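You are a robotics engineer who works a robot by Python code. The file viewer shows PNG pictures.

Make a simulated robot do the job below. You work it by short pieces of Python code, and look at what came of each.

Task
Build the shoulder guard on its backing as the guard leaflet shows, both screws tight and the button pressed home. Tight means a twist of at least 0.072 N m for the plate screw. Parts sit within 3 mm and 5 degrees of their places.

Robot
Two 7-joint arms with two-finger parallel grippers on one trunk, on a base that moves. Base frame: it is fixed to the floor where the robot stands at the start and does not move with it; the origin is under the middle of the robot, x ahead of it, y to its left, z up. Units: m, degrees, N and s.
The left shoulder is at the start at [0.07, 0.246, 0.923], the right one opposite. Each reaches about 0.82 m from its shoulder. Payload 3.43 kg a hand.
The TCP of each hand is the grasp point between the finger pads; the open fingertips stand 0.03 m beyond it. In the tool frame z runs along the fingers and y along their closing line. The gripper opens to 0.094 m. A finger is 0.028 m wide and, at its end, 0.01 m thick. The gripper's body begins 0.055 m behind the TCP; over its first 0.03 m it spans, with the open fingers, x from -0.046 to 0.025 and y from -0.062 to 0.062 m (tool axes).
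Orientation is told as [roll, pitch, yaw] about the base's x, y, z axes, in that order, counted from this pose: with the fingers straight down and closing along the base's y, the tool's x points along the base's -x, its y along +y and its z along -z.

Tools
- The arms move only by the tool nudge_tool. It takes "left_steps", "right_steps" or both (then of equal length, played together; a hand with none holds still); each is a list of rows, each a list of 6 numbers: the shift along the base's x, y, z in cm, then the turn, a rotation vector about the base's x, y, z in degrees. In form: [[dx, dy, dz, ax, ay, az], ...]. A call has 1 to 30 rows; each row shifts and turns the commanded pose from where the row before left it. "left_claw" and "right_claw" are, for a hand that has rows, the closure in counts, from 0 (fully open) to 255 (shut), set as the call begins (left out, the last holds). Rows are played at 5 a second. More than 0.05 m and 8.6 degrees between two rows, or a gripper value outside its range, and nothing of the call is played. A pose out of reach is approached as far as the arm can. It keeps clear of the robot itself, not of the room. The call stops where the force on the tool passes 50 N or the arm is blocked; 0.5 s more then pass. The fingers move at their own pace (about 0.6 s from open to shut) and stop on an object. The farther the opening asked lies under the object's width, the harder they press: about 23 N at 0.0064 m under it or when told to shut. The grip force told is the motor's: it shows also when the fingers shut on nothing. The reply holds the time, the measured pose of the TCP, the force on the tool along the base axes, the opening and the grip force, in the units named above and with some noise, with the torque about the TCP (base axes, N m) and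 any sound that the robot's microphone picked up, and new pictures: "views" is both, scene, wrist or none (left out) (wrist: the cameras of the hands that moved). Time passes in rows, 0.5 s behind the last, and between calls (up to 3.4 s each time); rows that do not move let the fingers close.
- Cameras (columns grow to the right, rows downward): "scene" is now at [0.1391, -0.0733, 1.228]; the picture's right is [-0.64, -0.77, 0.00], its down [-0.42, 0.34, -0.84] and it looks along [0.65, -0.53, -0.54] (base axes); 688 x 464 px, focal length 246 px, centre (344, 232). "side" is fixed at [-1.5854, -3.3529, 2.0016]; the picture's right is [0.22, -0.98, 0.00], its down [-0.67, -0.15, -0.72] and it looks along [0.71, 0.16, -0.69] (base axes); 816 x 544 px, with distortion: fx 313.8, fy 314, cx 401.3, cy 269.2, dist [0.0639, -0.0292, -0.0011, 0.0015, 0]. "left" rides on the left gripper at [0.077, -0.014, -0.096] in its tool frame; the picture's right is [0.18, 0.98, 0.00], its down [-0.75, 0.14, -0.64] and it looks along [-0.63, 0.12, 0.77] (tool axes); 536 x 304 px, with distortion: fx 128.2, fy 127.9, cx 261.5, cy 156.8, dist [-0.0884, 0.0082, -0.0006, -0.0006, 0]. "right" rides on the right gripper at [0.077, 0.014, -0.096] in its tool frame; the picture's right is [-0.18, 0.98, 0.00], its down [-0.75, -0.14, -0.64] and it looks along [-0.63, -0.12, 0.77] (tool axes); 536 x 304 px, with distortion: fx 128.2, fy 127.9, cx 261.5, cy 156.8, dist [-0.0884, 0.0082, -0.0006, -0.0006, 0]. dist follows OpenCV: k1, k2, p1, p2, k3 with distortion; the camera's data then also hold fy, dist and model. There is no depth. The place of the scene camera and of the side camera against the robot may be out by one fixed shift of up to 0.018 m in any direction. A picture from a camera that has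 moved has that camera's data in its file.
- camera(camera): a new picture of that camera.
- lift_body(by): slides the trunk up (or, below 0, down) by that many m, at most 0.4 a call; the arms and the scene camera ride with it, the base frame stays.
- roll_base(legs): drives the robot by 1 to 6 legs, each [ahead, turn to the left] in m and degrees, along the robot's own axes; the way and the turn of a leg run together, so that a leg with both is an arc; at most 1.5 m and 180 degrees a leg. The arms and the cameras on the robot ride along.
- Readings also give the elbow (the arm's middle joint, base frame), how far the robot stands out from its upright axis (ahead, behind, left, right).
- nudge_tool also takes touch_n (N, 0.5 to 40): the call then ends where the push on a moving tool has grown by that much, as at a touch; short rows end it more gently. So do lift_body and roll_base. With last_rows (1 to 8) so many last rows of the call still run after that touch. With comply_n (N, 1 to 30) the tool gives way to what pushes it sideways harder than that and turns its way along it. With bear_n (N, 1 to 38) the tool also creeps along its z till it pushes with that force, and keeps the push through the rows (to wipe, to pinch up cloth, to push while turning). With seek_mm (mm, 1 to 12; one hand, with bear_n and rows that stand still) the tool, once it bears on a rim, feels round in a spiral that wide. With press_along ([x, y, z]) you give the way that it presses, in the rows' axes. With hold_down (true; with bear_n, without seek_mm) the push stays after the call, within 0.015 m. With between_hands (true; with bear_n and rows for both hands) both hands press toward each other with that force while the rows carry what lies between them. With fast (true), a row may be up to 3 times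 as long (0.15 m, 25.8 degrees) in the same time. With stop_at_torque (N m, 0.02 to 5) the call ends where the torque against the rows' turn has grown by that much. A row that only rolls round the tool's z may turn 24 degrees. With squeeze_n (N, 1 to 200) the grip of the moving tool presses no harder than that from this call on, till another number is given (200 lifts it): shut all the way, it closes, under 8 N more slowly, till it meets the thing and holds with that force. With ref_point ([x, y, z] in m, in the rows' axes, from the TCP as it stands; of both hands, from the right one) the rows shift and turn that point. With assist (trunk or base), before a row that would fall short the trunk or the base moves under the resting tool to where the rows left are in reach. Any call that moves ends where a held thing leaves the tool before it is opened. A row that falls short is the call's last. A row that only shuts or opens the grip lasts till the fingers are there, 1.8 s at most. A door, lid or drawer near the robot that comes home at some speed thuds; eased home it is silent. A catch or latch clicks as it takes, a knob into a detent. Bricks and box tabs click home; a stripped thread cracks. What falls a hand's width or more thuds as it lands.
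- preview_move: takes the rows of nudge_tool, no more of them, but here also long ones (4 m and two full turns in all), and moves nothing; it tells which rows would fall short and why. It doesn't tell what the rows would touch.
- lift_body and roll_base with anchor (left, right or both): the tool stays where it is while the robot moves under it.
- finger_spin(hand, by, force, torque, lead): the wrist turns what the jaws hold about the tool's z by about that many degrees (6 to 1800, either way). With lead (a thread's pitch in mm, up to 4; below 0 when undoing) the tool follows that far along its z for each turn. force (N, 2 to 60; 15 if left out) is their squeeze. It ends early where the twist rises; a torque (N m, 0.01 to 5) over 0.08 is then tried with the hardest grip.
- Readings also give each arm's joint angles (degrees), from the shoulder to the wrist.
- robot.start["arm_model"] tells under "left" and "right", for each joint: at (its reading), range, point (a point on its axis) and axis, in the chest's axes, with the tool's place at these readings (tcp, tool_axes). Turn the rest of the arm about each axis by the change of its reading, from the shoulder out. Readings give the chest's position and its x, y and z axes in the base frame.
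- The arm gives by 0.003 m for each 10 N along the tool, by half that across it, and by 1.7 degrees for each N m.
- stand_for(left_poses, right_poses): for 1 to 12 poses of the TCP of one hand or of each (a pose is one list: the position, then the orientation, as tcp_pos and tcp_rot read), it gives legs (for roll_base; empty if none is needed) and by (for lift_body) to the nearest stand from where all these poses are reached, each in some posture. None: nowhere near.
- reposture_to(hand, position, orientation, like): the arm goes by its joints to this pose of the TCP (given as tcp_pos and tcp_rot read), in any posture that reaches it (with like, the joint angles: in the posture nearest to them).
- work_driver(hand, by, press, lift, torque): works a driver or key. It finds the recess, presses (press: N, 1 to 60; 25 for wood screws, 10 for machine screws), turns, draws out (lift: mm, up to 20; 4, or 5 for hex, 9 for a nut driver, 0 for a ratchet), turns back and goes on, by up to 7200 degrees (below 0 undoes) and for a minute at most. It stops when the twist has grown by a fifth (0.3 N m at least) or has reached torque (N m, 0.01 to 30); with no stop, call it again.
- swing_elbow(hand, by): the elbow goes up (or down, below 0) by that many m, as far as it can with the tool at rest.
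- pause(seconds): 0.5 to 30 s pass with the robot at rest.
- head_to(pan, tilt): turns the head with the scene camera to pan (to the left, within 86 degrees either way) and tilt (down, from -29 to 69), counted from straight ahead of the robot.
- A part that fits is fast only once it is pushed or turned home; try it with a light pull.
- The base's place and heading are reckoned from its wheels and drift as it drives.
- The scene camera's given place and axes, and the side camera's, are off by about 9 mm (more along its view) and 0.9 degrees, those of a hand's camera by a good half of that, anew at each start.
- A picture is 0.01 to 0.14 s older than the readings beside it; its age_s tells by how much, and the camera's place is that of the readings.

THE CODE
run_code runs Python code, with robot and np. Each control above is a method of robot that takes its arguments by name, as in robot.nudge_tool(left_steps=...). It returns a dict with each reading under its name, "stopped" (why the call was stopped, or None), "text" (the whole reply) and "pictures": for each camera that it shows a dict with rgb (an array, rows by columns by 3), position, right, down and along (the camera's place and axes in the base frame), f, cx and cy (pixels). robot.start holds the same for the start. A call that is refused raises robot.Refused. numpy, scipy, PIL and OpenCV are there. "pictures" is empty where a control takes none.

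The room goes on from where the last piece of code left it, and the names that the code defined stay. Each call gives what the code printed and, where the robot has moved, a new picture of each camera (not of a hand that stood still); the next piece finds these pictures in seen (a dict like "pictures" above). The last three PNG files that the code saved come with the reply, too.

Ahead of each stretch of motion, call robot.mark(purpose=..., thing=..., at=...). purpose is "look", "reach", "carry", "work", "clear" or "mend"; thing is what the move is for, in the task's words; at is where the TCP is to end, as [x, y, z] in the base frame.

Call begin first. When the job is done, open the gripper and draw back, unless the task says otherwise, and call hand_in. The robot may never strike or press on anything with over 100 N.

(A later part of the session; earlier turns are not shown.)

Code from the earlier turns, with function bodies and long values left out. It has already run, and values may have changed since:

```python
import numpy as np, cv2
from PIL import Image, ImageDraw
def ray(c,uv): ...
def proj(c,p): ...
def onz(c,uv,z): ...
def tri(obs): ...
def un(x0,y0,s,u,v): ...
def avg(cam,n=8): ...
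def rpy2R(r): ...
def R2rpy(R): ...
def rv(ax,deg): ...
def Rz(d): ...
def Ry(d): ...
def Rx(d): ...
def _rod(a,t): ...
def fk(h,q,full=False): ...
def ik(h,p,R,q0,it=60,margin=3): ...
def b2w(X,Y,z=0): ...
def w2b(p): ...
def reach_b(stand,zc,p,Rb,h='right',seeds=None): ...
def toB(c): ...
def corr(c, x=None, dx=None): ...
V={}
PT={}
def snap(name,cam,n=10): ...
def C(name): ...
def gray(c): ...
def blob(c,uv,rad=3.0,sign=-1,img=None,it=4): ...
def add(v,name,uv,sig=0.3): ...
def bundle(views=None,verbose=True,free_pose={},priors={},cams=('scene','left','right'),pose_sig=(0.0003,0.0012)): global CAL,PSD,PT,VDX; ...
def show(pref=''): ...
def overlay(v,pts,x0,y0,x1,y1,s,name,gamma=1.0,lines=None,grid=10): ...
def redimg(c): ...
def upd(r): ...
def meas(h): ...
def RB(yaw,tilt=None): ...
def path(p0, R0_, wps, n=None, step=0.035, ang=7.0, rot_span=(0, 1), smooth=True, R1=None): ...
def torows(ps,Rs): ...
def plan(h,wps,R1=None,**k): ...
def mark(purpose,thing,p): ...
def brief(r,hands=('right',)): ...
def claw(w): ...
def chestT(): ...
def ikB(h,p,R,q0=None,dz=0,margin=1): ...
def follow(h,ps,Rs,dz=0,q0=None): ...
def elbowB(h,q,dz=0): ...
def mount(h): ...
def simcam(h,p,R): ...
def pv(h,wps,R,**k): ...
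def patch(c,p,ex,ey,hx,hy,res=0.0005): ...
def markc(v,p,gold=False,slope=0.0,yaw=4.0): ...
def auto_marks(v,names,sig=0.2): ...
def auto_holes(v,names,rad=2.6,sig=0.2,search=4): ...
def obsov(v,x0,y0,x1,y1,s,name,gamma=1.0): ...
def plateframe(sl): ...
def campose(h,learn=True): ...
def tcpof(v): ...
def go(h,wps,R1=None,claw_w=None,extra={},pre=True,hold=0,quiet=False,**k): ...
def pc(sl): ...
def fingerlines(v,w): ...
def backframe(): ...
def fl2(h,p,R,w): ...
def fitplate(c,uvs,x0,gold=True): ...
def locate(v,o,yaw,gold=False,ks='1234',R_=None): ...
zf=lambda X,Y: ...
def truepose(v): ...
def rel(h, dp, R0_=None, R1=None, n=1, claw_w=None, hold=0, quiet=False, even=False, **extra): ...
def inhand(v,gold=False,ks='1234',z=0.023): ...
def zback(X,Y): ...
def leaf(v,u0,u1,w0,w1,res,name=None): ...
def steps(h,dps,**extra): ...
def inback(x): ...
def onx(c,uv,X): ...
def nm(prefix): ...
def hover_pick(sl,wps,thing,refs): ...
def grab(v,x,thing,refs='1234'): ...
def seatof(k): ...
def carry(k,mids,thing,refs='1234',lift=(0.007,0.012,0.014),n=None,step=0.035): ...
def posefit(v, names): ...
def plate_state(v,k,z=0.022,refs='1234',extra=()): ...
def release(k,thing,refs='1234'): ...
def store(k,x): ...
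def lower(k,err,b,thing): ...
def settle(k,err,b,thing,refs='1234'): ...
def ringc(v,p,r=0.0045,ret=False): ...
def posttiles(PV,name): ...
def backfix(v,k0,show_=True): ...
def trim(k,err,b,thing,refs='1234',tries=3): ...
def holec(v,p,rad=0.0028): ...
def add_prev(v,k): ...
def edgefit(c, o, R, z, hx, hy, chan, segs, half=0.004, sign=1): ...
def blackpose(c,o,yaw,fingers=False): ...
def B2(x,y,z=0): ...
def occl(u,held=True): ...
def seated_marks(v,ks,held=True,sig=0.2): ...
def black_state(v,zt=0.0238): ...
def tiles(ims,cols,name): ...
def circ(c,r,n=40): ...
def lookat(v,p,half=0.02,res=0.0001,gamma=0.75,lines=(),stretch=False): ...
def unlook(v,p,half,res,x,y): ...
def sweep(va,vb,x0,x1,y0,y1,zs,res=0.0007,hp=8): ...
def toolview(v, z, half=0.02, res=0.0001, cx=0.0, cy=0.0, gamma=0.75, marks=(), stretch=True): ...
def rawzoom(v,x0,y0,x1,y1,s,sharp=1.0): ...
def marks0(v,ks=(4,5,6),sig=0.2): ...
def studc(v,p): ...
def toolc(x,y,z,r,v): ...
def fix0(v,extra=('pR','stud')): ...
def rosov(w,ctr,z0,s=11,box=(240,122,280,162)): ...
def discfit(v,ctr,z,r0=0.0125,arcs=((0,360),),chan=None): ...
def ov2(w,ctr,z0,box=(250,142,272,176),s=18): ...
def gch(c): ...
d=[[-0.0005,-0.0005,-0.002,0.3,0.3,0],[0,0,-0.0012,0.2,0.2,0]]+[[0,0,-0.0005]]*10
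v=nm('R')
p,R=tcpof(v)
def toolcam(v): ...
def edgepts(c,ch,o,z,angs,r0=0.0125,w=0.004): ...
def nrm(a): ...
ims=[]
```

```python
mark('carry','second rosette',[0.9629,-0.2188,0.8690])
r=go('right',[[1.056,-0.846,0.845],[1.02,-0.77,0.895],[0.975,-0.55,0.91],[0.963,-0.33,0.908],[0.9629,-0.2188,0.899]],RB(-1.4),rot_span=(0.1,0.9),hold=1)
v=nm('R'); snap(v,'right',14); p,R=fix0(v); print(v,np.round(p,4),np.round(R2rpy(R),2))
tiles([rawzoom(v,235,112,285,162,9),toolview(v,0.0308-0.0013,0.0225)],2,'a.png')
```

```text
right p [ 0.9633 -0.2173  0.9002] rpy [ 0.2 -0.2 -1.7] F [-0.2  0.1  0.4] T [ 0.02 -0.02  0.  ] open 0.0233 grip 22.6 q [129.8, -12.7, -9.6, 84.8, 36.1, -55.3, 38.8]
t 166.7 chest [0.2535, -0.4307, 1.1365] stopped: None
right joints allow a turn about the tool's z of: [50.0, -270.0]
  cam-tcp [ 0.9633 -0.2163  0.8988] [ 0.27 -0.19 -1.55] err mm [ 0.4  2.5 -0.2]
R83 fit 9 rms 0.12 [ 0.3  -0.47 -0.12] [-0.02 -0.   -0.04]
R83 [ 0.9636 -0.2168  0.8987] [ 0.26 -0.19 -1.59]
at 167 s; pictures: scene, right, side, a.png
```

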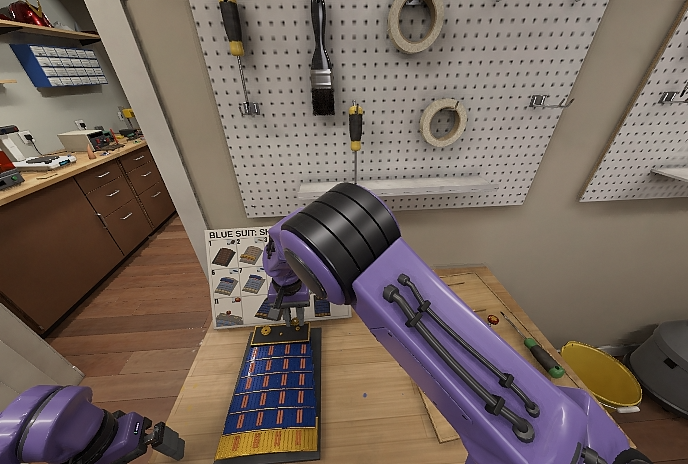

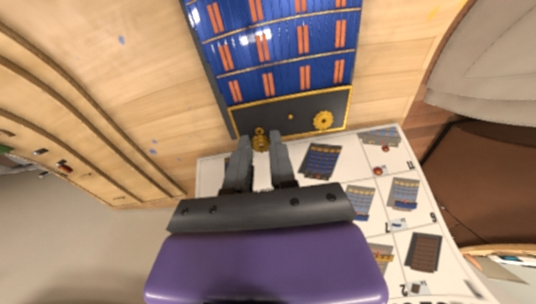

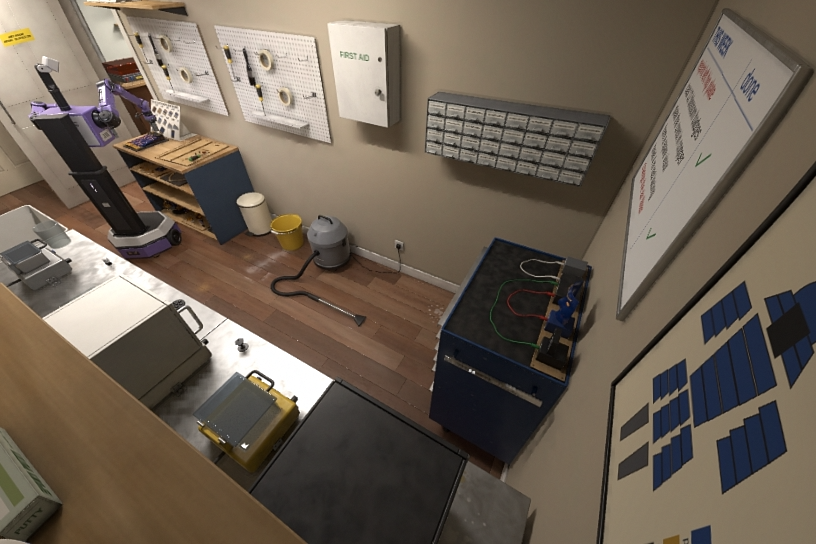

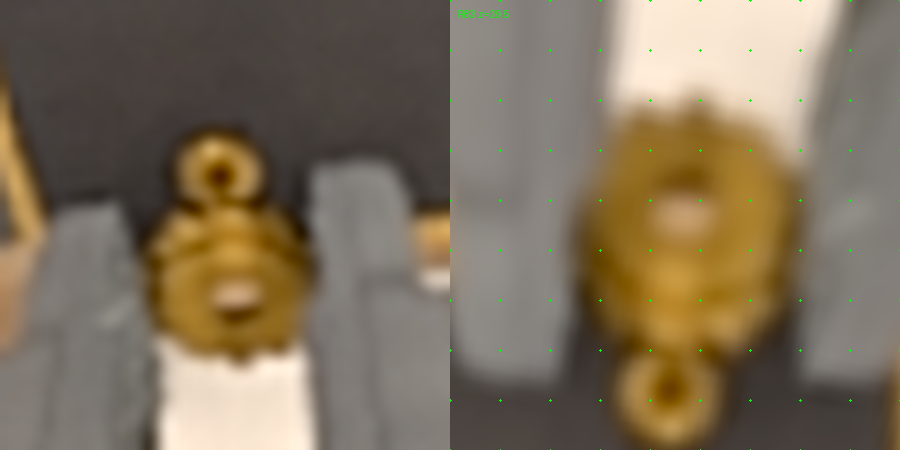

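```python
RH=np.array([0.0003,-0.0005,0.0308])
def off(v,tgt,H):
    p,R=truepose(v); e=p+R@H-tgt; print('held - target mm',np.round(e*1e3,2),'rpy',np.round(R2rpy(R),2)); return e
e=off(v,PT['pR'],RH)
o,r0,er=discfit(v,PT['pL'],0.8408); print('ros1',np.round((o-PT['pL'])*1e3,2),r0)
D=-e+np.array([0,0,0.0022])
d=[[D[0]*0.6,D[1]*0.6,D[2]*0.25,-0.15,0.1,0],[D[0]*0.4,D[1]*0.4,D[2]*0.4,-0.1,0.1,0],[0,0,D[2]*0.25],[0,0,D[2]*0.1],[0,0,0]]
r=steps('right',d)
v=nm('R'); snap(v,'right',14); p,R=fix0(v,extra=('stud',)); print(v,np.round(p,4)); e=off(v,PT['pR'],RH)
tiles([rawzoom(v,235,112,285,162,9),toolview(v,0.0308-0.0013,0.0225)],2,'a.png')
```

```text
held - target mm [ 0.68  2.23 28.18] rpy [ 0.26 -0.19 -1.59]
ros1 [-1.68 -0.89  1.03] 0.012646111532301076
right p [ 0.9623 -0.2209  0.8734] rpy [-0.3 -0.2 -1.6] F [ 0.3  0.7 -0.7] T [-0.02  0.   -0.02] open 0.0233 grip 22.7 q [126.3, -12.7, -9.8, 83.9, 35.5, -52.7, 37.9]
t 168.0 chest [0.2536, -0.4307, 1.1365] stopped: None
right joints allow a turn about the tool's z of: [60.0, -270.0]
  cam-tcp [ 0.9633 -0.2191  0.8741] [-0.32 -0.02 -1.57]
R84 fit 8 rms 0.16 [ 0.51  0.14 -1.09] [-0.01 -0.02 -0.03]
R84 [ 0.9638 -0.219   0.873 ]
held - target mm [ 0.82 -0.25  2.56] rpy [-0.32 -0.04 -1.6 ]
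at 168 s; pictures: scene, right, side, a.png
```

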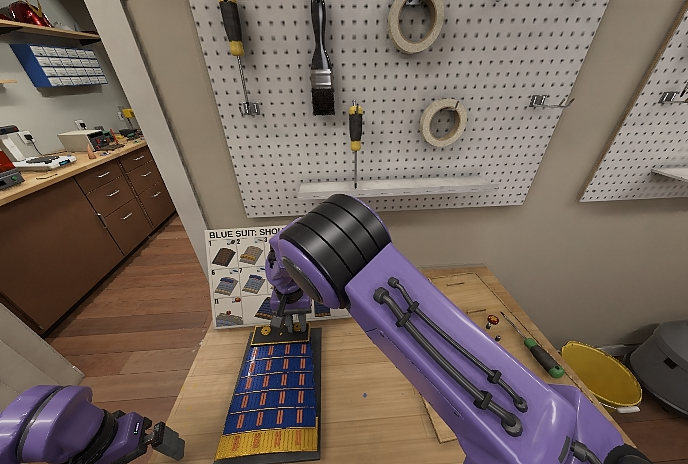

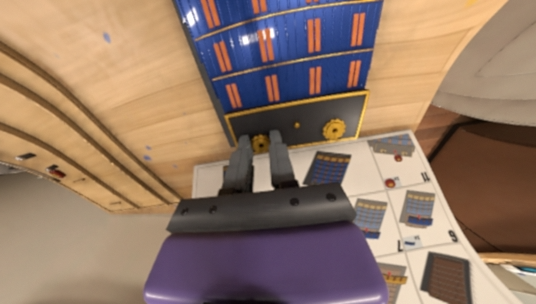

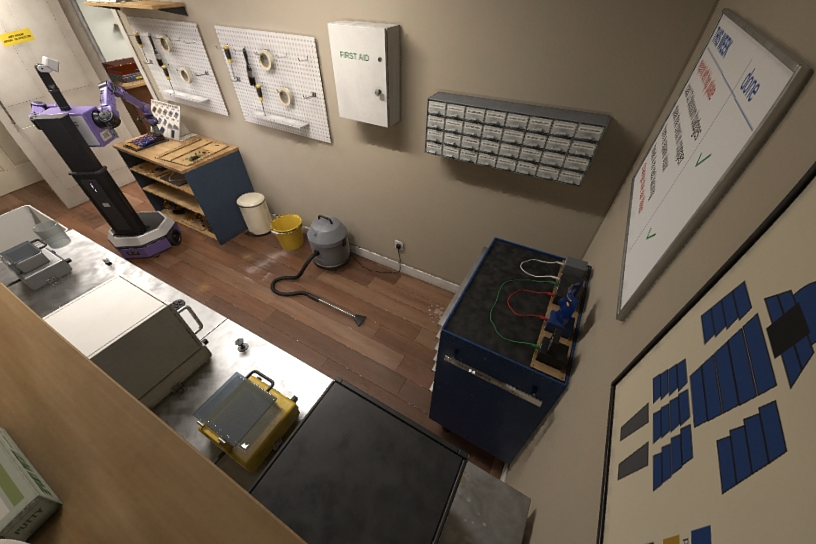

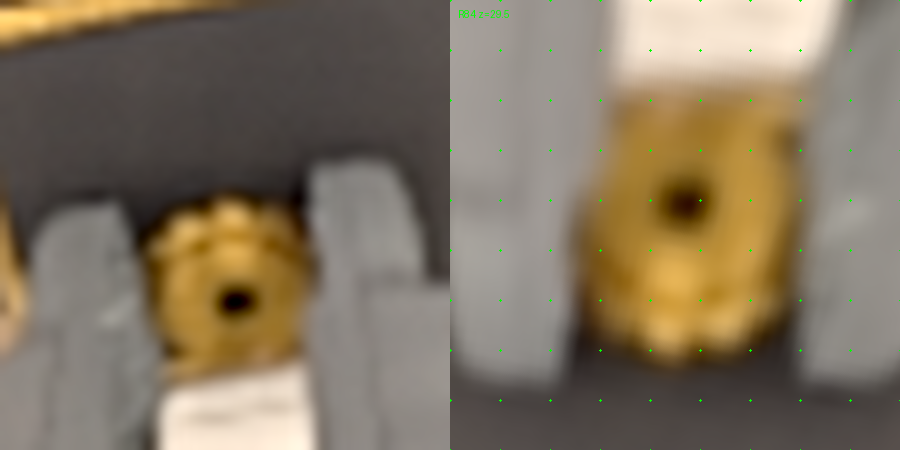

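```python
d=[[-0.0008,0.0002,-0.0004,0.15,0,0],[0,0,-0.0004]]+[[0,0,-0.0004]]*12
r=steps('right',d,touch_n=1.5)
v=nm('R'); snap(v,'right',14); p,R=fix0(v,extra=('stud',)); print(v,np.round(p,4)); e=off(v,PT['pR'],RH)
tiles([rawzoom('R84',235,112,285,162,9),rawzoom(v,235,112,285,162,9),toolview(v,0.0308-0.0013,0.0225)],3,'a.png')
```

```text
right p [ 0.9623 -0.2195  0.8691] rpy [-0.3 -0.2 -1.6] F [-0.3  0.6  0.2] T [-0.02  0.02 -0.02] open 0.0233 grip 22.8 q [125.8, -12.6, -9.8, 83.8, 35.3, -52.1, 37.7]
t 171.1 chest [0.2535, -0.4307, 1.1365] stopped: stopped in row 13 (right hand): the force on the tool changed by as much as was asked; the commanded pose now lies on the row's line, as far along as the tool got
right joints allow a turn about the tool's z of: [60.0, -270.0]
stopped in row 13 (right hand): the force on the tool changed by as much as was asked; the commanded pose now lies on the row's line, as far along as the tool got
  cam-tcp [ 0.9632 -0.2207  0.8694] [-0.25 -0.13 -1.6 ]
R85 fit 8 rms 0.13 [ 0.05  1.29 -1.  ] [ 0.03  0.   -0.02]
R85 [ 0.9632 -0.2194  0.8684]
held - target mm [ 0.29 -0.55 -2.07] rpy [-0.23 -0.12 -1.62]
at 171 s; pictures: scene, right, side, a.png
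```

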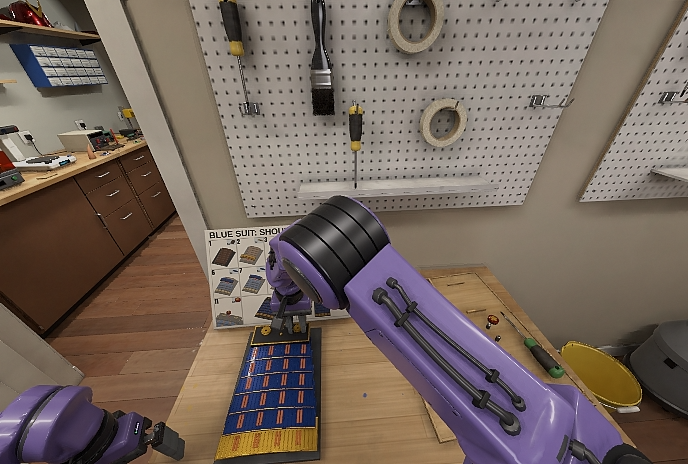

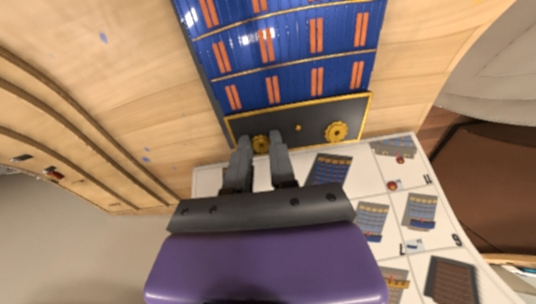

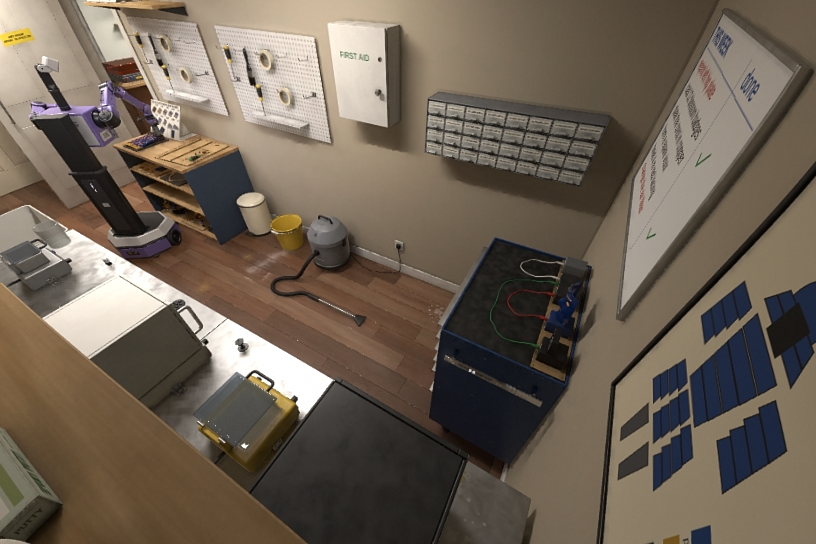

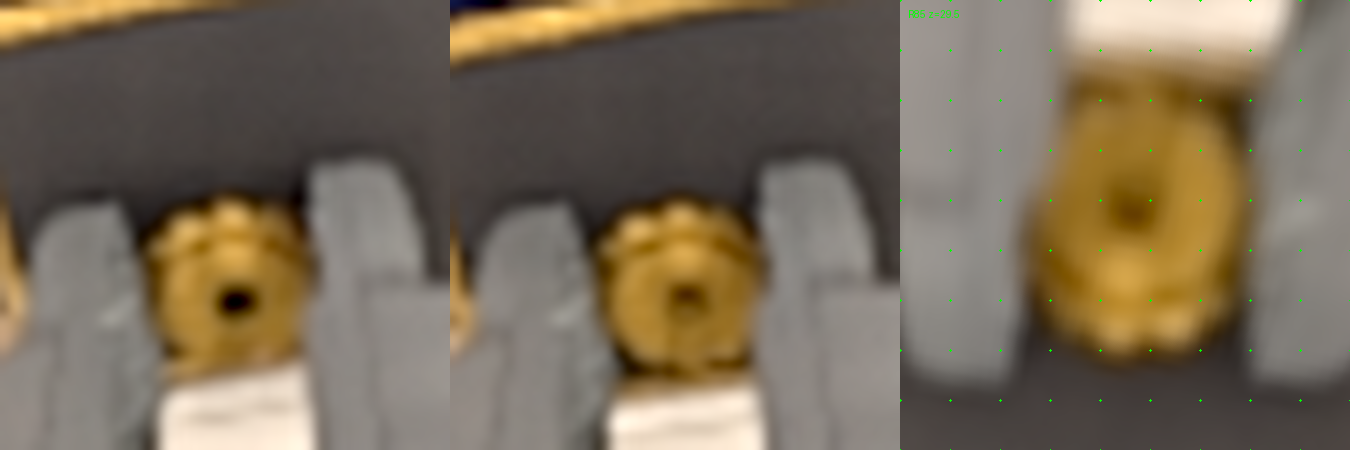

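```python
mark('clear','second rosette',[0.964,-0.212,0.886])
r=steps('right',[[0,0,0.0002],[0,0,0.0001],[0,0,0.004],[0.0003,0.001,0.008],[0.0007,0.004,0.005]],claw_w=0.034)
v=nm('R'); snap(v,'right',14); p,R=fix0(v,extra=('stud',)); print(v,np.round(p,4))
for z in (0.839,0.840,0.841):
    o,r0,er=discfit(v,PT['pR'],z); print('ros2',np.round((o-PT['pR'])*1e3,2),r0,er)
o,r0,er=discfit(v,PT['pL'],0.841); print('ros1',np.round((o-PT['pL'])*1e3,2),r0)
u=proj(C(v),PT['pR']).astype(int); box=(u[0]-20,u[1]-20,u[0]+20,u[1]+20)
u=proj(C(v),PT['pL']).astype(int); box2=(u[0]-20,u[1]-20,u[0]+20,u[1]+20)
tiles([rawzoom(v,*box,11),rosov(v,PT['pR'],0.8377,box=box),rawzoom(v,*box2,11)],3,'a.png')
```

```text
right p [ 0.9648 -0.2133  0.8866] rpy [-0.3  0.3 -1.6] F [-0.7 -0.1  0.9] T [-0.01 -0.01  0.01] open 0.0342 grip 0.0 q [127.3, -12.6, -9.6, 82.9, 35.6, -55.3, 39.5]
t 172.8 chest [0.2535, -0.4306, 1.1365] stopped: None
right joints allow a turn about the tool's z of: [60.0, -270.0]
  cam-tcp [ 0.9631 -0.2141  0.8863] [-0.32  0.44 -1.56]
R86 fit 8 rms 0.08 [ 1.39  0.42 -0.7 ] [ 0.02 -0.03 -0.06]
R86 [ 0.9645 -0.2137  0.8856]
ros2 [ 0.23 -0.54 -0.69] 0.012344875961043578 0.4317606683006849
ros2 [-0.33 -0.36  0.31] 0.012254857284140466 0.4329581660331706
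ros2 [-0.88 -0.18  1.31] 0.012171299857017964 0.43309504351861233
ros1 [-1.84 -0.85  1.23] 0.012652603168266049
at 173 s; pictures: scene, right, side, a.png
```

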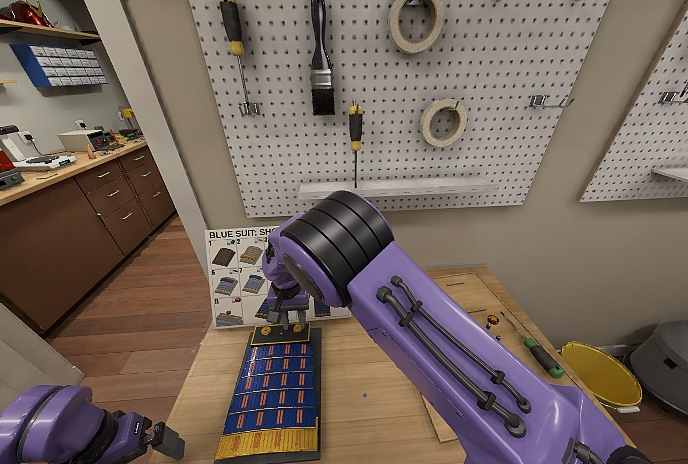

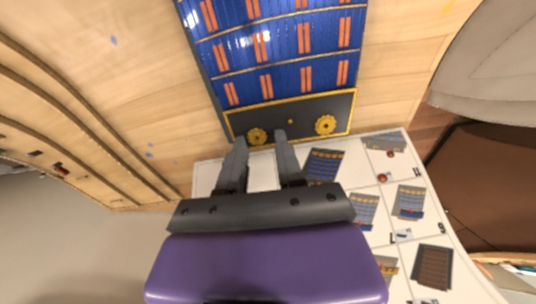

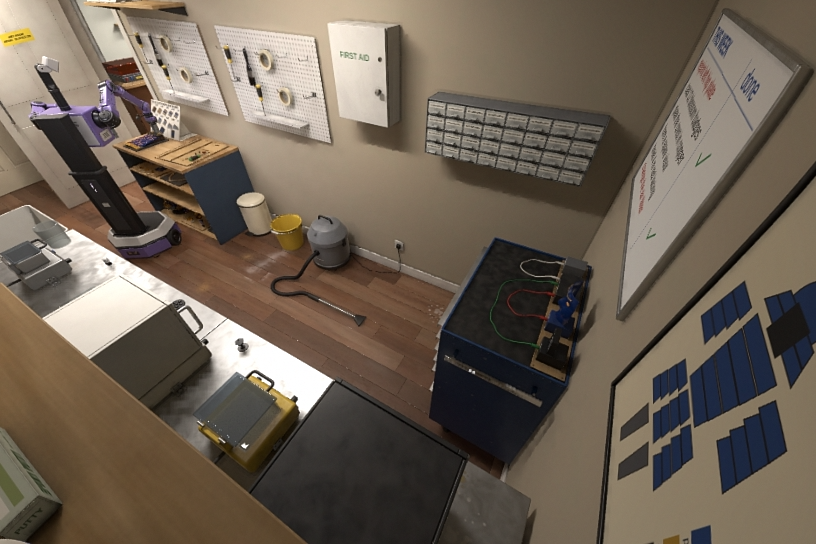

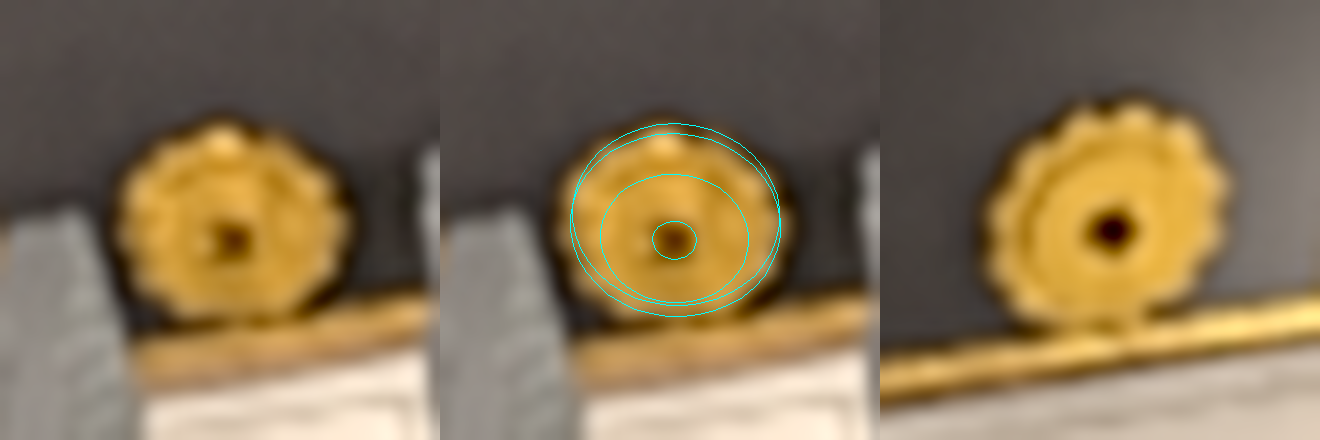

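```python
v86=v
mark('mend','first rosette, centre it on the left post',[0.9640,-0.1333,0.8692])
D=np.array([0.9636,-0.1334,0.8760])-p
d=[[0,D[1]*0.2,0.0005,0.15,-0.15,0],[D[0]*0.5,D[1]*0.42,0,0.15,-0.15,0],[D[0]*0.5,D[1]*0.3,-0.002],[0,D[1]*0.08,(D[2]+0.0015)*0.6],[0,0,(D[2]+0.0015)*0.4],[0,0,0]]
r=steps('right',d)
v=nm('R'); snap(v,'right',14); p,R=fix0(v,extra=('stud',)); print(v,np.round(p,4)); e=off(v,PT['pL'],np.array([0,-0.0006,0.0308]))
for z in (0.839,0.840,0.841):
    o,r0,er=discfit(v,PT['pR'],z); print('ros2',np.round((o-PT['pR'])*1e3,2),r0,er)
o,r0,er=discfit(v,PT['pL'],0.841,arcs=((-30,30),(130,230))); print('ros1',np.round((o-PT['pL'])*1e3,2),r0)
u=proj(C(v),PT['pR']).astype(int); box=(u[0]-20,u[1]-20,u[0]+20,u[1]+20)
u=proj(C(v),PT['pL']).astype(int); box2=(u[0]-20,u[1]-20,u[0]+20,u[1]+20)
tiles([rawzoom(v,*box,11),rosov(v,PT['pL'],0.8377,box=box2),rawzoom(v,*box2,11)],3,'a.png')
```

```text
right p [ 0.9634 -0.1346  0.8769] rpy [ 0.1 -0.1 -1.7] F [ 0.7 -0.5  0.4] T [ 0.04 -0.02  0.  ] open 0.0342 grip 0.1 q [118.7, -12.8, -2.4, 65.8, 27.1, -61.8, 55.8]
t 174.1 chest [0.2527, -0.4298, 1.1342] stopped: None
right joints allow a turn about the tool's z of: [90.0, -270.0]
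  cam-tcp [ 0.9628 -0.134   0.8772] [ 0.15 -0.11 -1.52]
R87 fit 9 rms 0.13 [ 0.74 -0.25 -1.31] [ 0.02 -0.03 -0.05]
R87 [ 0.9636 -0.1342  0.8759]
held - target mm [-1.35 -0.84  5.37] rpy [ 0.17 -0.14 -1.57]
ros2 [ 0.37 -0.93 -0.69] 0.012530717589742214 0.3795150160502635
ros2 [-0.24 -0.14  0.31] 0.012433262919664026 0.3738631317124077
ros2 [-0.85  0.62  1.31] 0.012340282886771059 0.3723857033525105
ros1 [-1.11 -0.49  1.23] 0.013236915392613192
at 174 s; pictures: scene, right, side, a.png
```

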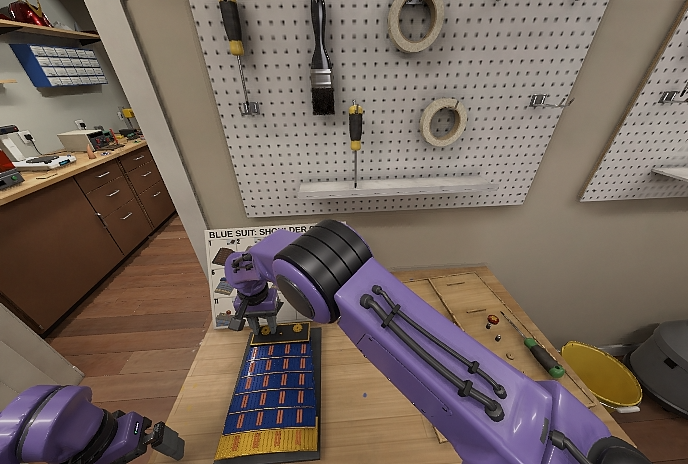

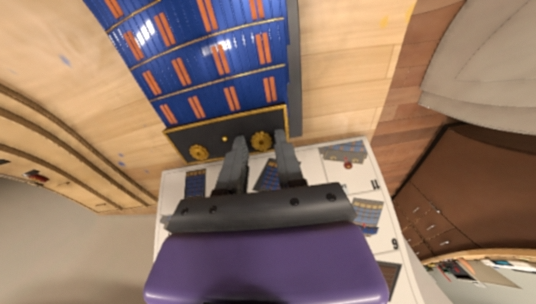

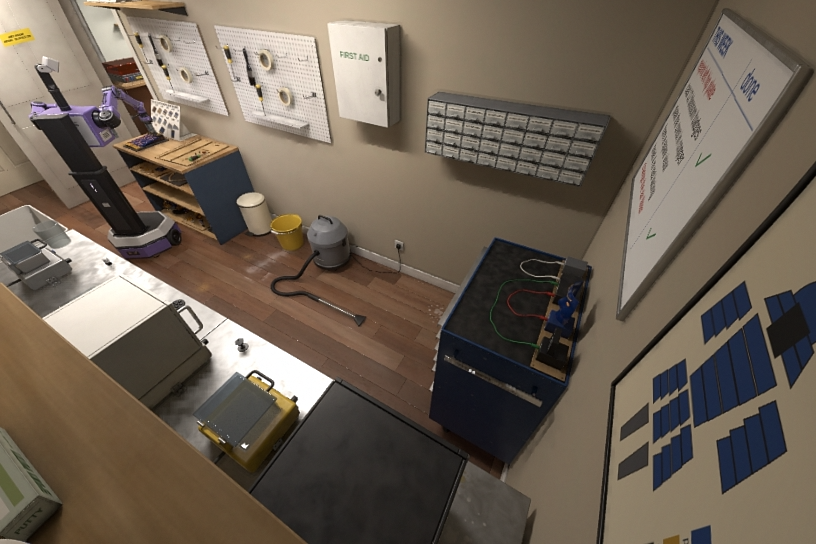

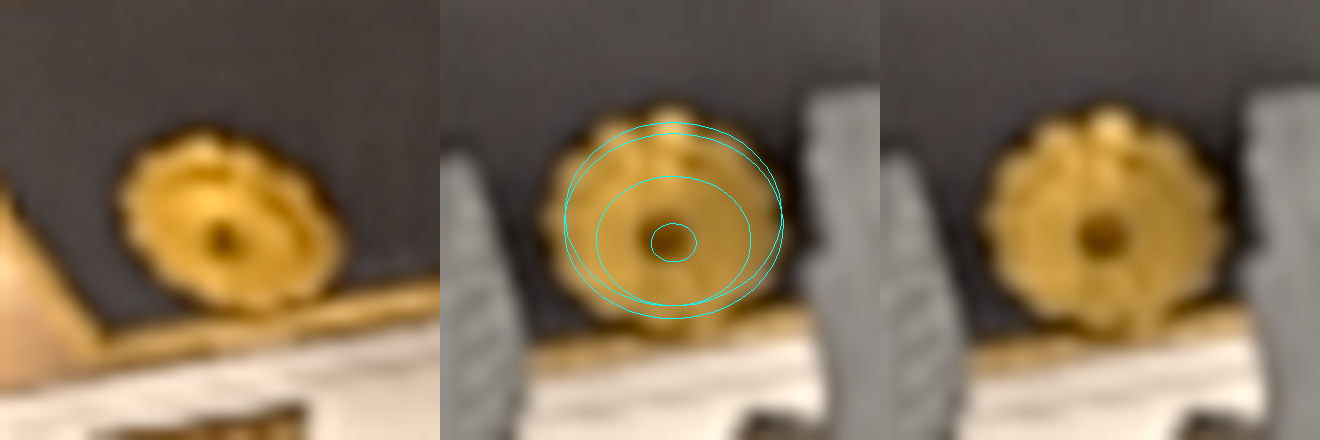

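```python
PT['ros2']=PT['pR']+np.array([-0.0001,-0.0004,0]); 
r=steps('right',[[-0.0002,0.0005,-0.0035],[0,0.0002,-0.0022],[0,0,-0.0009]])
v=nm('R'); snap(v,'right',10); p,R=fix0(v,extra=('stud',)); print(v,np.round(p,4)); e=off(v,PT['pL'],np.array([0,-0.0006,0.0308]))
o,r0,er=discfit(v,PT['pL'],0.8411,arcs=((-30,30),(130,230))); print('ros1',np.round((o-PT['pL'])*1e3,2),r0)
a=rawzoom(v,240,124,280,164,11)
if abs(e[1])<0.0008 and -0.0021<e[2]<-0.0003:
    r=steps('right',[[0,0,0]],claw_w=0.0215)
    v=nm('R'); snap(v,'right',14); p,R=fix0(v,extra=('stud',)); print(v,np.round(p,4)); e=off(v,PT['pL'],np.array([0,-0.0006,0.0308]))
tiles([a,rawzoom(v,240,124,280,164,11),rawzoom('R85',240,124,280,164,11)],3,'a.png')
```

```text
right p [ 0.9614 -0.1315  0.8698] rpy [ 0.2 -0.1 -1.7] F [ 0.5 -0.2 -0.4] T [-0.01 -0.02  0.01] open 0.0342 grip 0.0 q [117.9, -13.0, -2.5, 65.5, 26.9, -61.1, 55.7]
t 175.1 chest [0.2526, -0.4297, 1.1342] stopped: None
right joints allow a turn about the tool's z of: [90.0, -270.0]
  cam-tcp [ 0.9621 -0.1326  0.8689] [ 0.15 -0.11 -1.63]
R88 fit 8 rms 0.17 [ 0.65 -0.27  0.33] [-0.   -0.03 -0.  ]
R88 [ 0.9628 -0.1329  0.8693]
held - target mm [-2.1   0.49 -1.28] rpy [ 0.14 -0.14 -1.63]
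ros1 [-1.28 -0.75  1.33] 0.013260067615267353
right p [ 0.9616 -0.1313  0.8695] rpy [ 0.2 -0.1 -1.7] F [0.3 0.5 0.4] T [-0.03  0.    0.02] open 0.025 grip 13.8 q [117.8, -13.0, -2.5, 65.4, 26.9, -61.1, 55.7]
t 175.7 chest [0.2526, -0.4297, 1.1342] stopped: None
right joints allow a turn about the tool's z of: [90.0, -270.0]
  cam-tcp [ 0.9622 -0.1324  0.8686] [ 0.13 -0.12 -1.62]
R89 fit 8 rms 0.15 [ 0.67 -0.38  0.25] [-0.   -0.03 -0.  ]
R89 [ 0.9629 -0.1328  0.8689]
held - target mm [-2.03  0.58 -1.65] rpy [ 0.13 -0.15 -1.62]
at 176 s; pictures: scene, right, side, a.png
```

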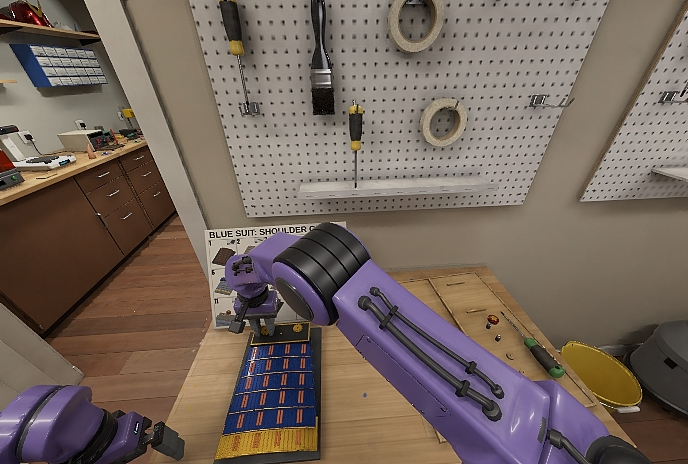

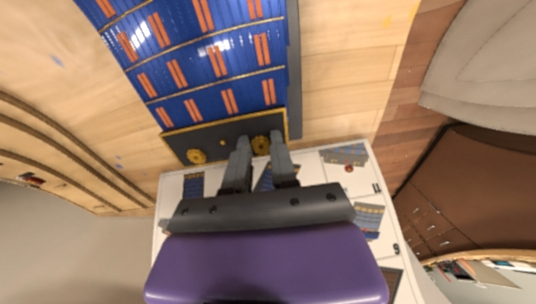

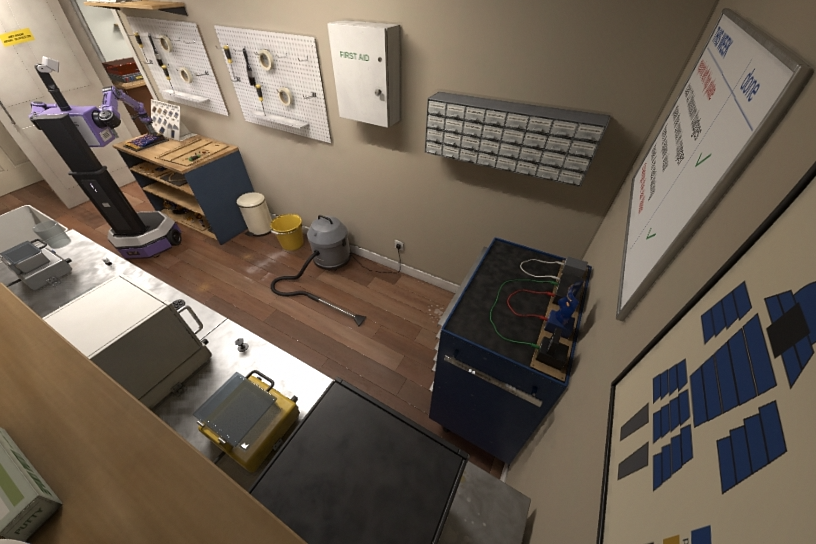

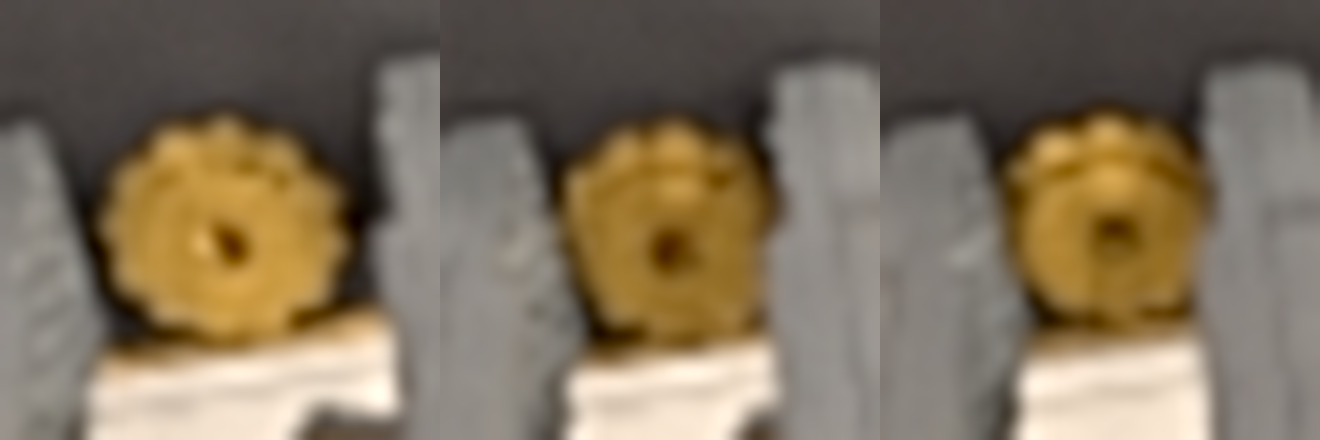

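```python
r=steps('right',[[0.0005,-0.0003,0.0001],[0.0005,-0.0003,0],[0.0005,-0.0003,0],[0,0,0]])
v=nm('R'); snap(v,'right',14); p,R=fix0(v,extra=('stud',)); print(v,np.round(p,4)); e=off(v,PT['pL'],np.array([-0.0008,-0.0006,0.0308]))
tiles([rawzoom('R89',240,124,280,164,11),rawzoom(v,240,124,280,164,11),rawzoom('R85',240,124,280,164,11)],3,'a.png')
```

```text
right p [ 0.9629 -0.1338  0.8703] rpy [ 0.2 -0.1 -1.7] F [ 0.1  0.  -0.7] T [0.02 0.01 0.  ] open 0.025 grip 14.0 q [117.8, -12.8, -2.6, 65.4, 26.9, -61.2, 55.6]
t 176.7 chest [0.2526, -0.4297, 1.1342] stopped: None
right joints allow a turn about the tool's z of: [90.0, -270.0]
  cam-tcp [ 0.9647 -0.1342  0.8704] [ 0.16 -0.06 -1.51]
R90 fit 8 rms 0.17 [-0.6   0.36 -0.76] [ 0.04  0.02 -0.06]
R90 [ 0.9641 -0.1338  0.8696]
held - target mm [-0.08 -0.41 -0.93] rpy [ 0.2  -0.04 -1.57]
at 177 s; pictures: scene, side, a.png
```

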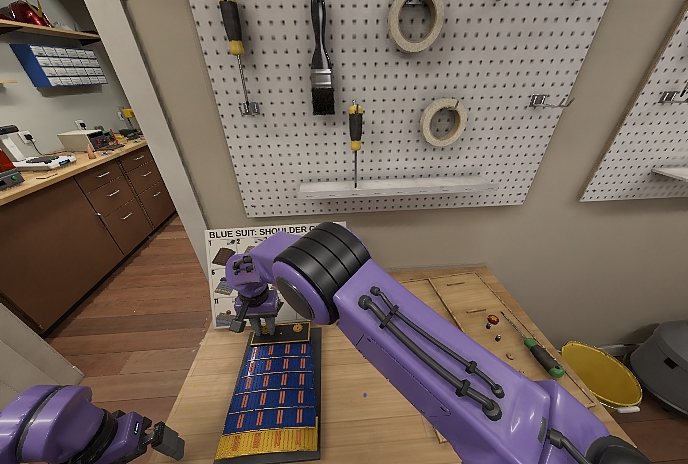

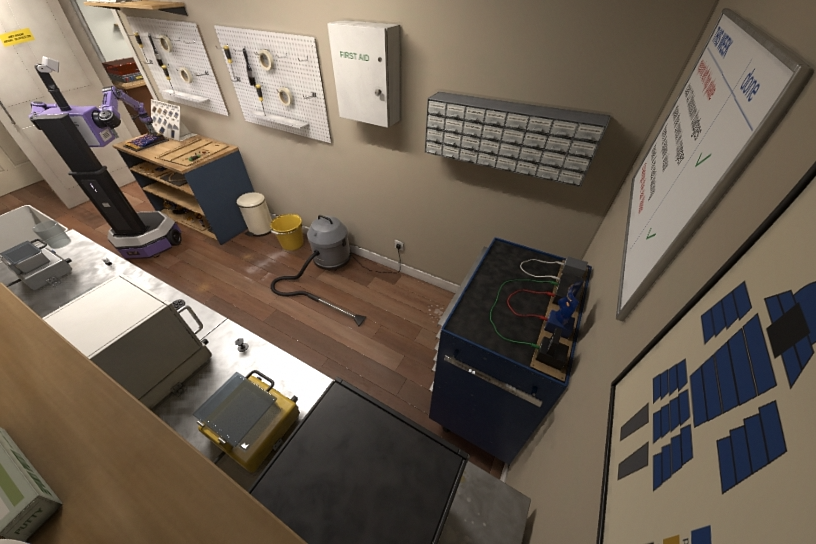

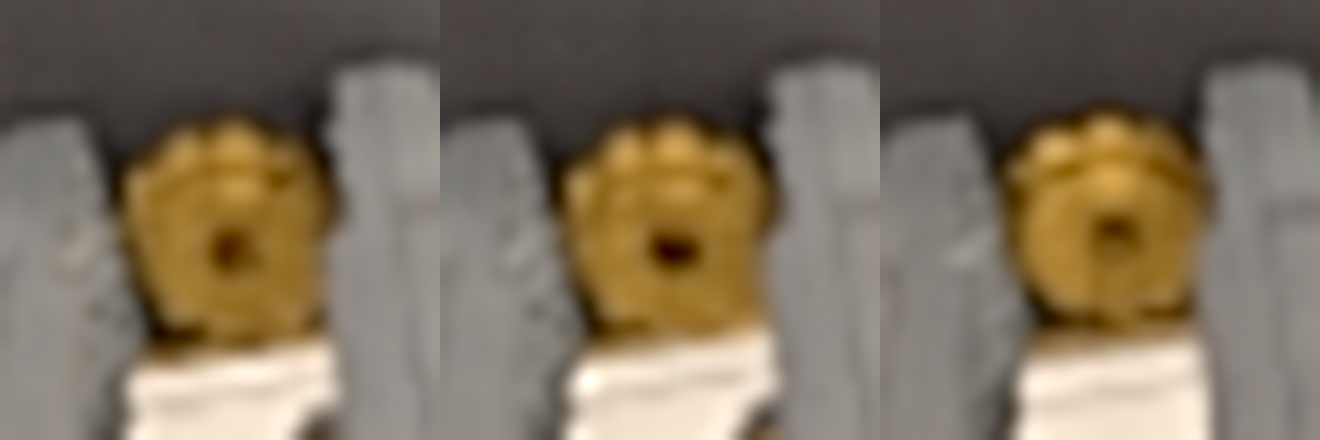

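```python
r=steps('right',[[0,0,-0.0004],[0,0,-0.0004],[0,0,-0.0003],[0,0,0]],touch_n=1.5)
v=nm('R'); snap(v,'right',14); p,R=fix0(v,extra=('stud',)); print(v,np.round(p,4)); e=off(v,PT['pL'],np.array([-0.0008,-0.0006,0.0308]))
tiles([rawzoom('R90',240,124,280,164,11),rawzoom(v,240,124,280,164,11),rawzoom('R85',240,124,280,164,11)],3,'a.png')
```

```text
right p [ 0.9637 -0.1334  0.8691] rpy [ 0.2 -0.1 -1.7] F [ 0.3 -0.8  0. ] T [-0.    0.04 -0.01] open 0.025 grip 13.5 q [117.6, -12.8, -2.6, 65.1, 26.9, -61.2, 55.6]
t 177.7 chest [0.2525, -0.4297, 1.1342] stopped: None
right joints allow a turn about the tool's z of: [100.0, -270.0]
  cam-tcp [ 0.9643 -0.1328  0.8687] [ 0.21 -0.08 -1.62]
R91 fit 8 rms 0.18 [ 0.02 -0.82 -0.01] [-0.01 -0.01  0.01]
R91 [ 0.9644 -0.1336  0.8687]
held - target mm [ 0.23 -0.23 -1.92] rpy [ 0.2  -0.09 -1.61]
at 178 s; pictures: scene, side, a.png
```

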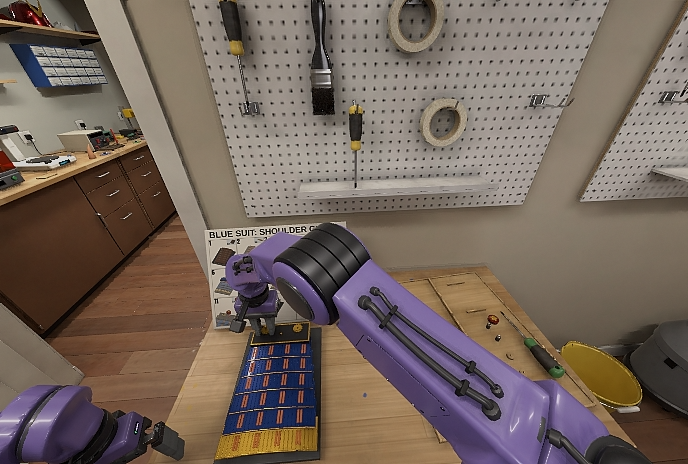

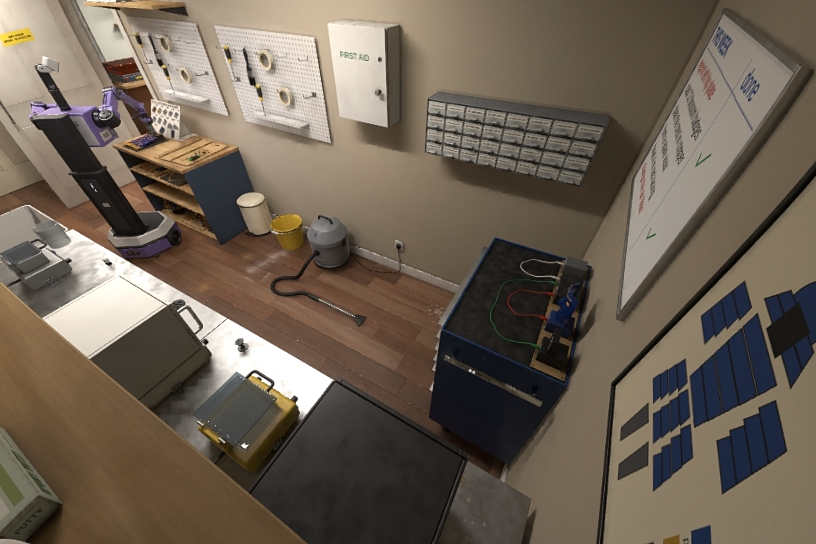

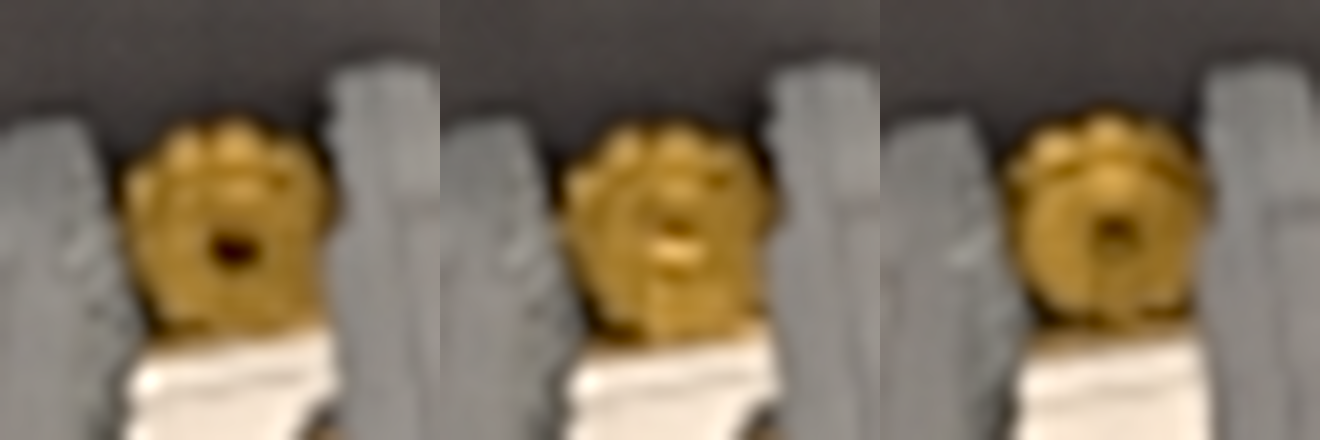

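```python
mark('clear','first rosette',[0.966,-0.140,0.887])
r=steps('right',[[0,0,0.0001],[0,0,0.0001],[0,0,0.004],[0.0005,-0.001,0.008],[0.001,-0.005,0.006]],claw_w=0.034)
v=nm('R'); snap(v,'right',14); p,R=fix0(v,extra=('stud',)); print(v,np.round(p,4))
for z in (0.8397,0.8411):
    o,r0,er=discfit(v,PT['pL'],z); print('ros1',np.round((o-PT['pL'])*1e3,2),r0,er)
o,r0,er=discfit(v,PT['pR'],0.8397); print('ros2',np.round((o-PT['pR'])*1e3,2),r0)
u=proj(C(v),PT['pL']).astype(int); box=(u[0]-20,u[1]-20,u[0]+20,u[1]+20)
u=proj(C('R86'),PT['pR']).astype(int); box2=(u[0]-20,u[1]-20,u[0]+20,u[1]+20)
tiles([rawzoom(v,*box,11),rosov(v,PT['pL'],0.8377,box=box),rawzoom('R86',*box2,11)],3,'a.png')
```

```text
right p [ 0.9652 -0.1411  0.8875] rpy [ 0.2 -0.1 -1.7] F [ 0.3  0.5 -0.5] T [ 0.01  0.   -0.04] open 0.034 grip 0.2 q [120.6, -12.2, -2.3, 67.3, 27.1, -62.1, 55.2]
t 179.5 chest [0.2526, -0.4297, 1.1342] stopped: None
right joints allow a turn about the tool's z of: [90.0, -270.0]
  cam-tcp [ 0.965  -0.1408  0.8867] [ 0.2  -0.11 -1.62]
R92 fit 8 rms 0.12 [ 0.91  0.6  -0.06] [ 0.03 -0.03 -0.01]
R92 [ 0.966  -0.1402  0.8867]
ros1 [-0.33 -0.7  -0.07] 0.012018460631603145 0.39570872599344575
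ros1 [-1.12 -0.59  1.33] 0.01189462216559058 0.39408477827281657
ros2 [-0.29 -0.35  0.01] 0.012337482647933181
at 180 s; pictures: scene, right, side, a.png
```

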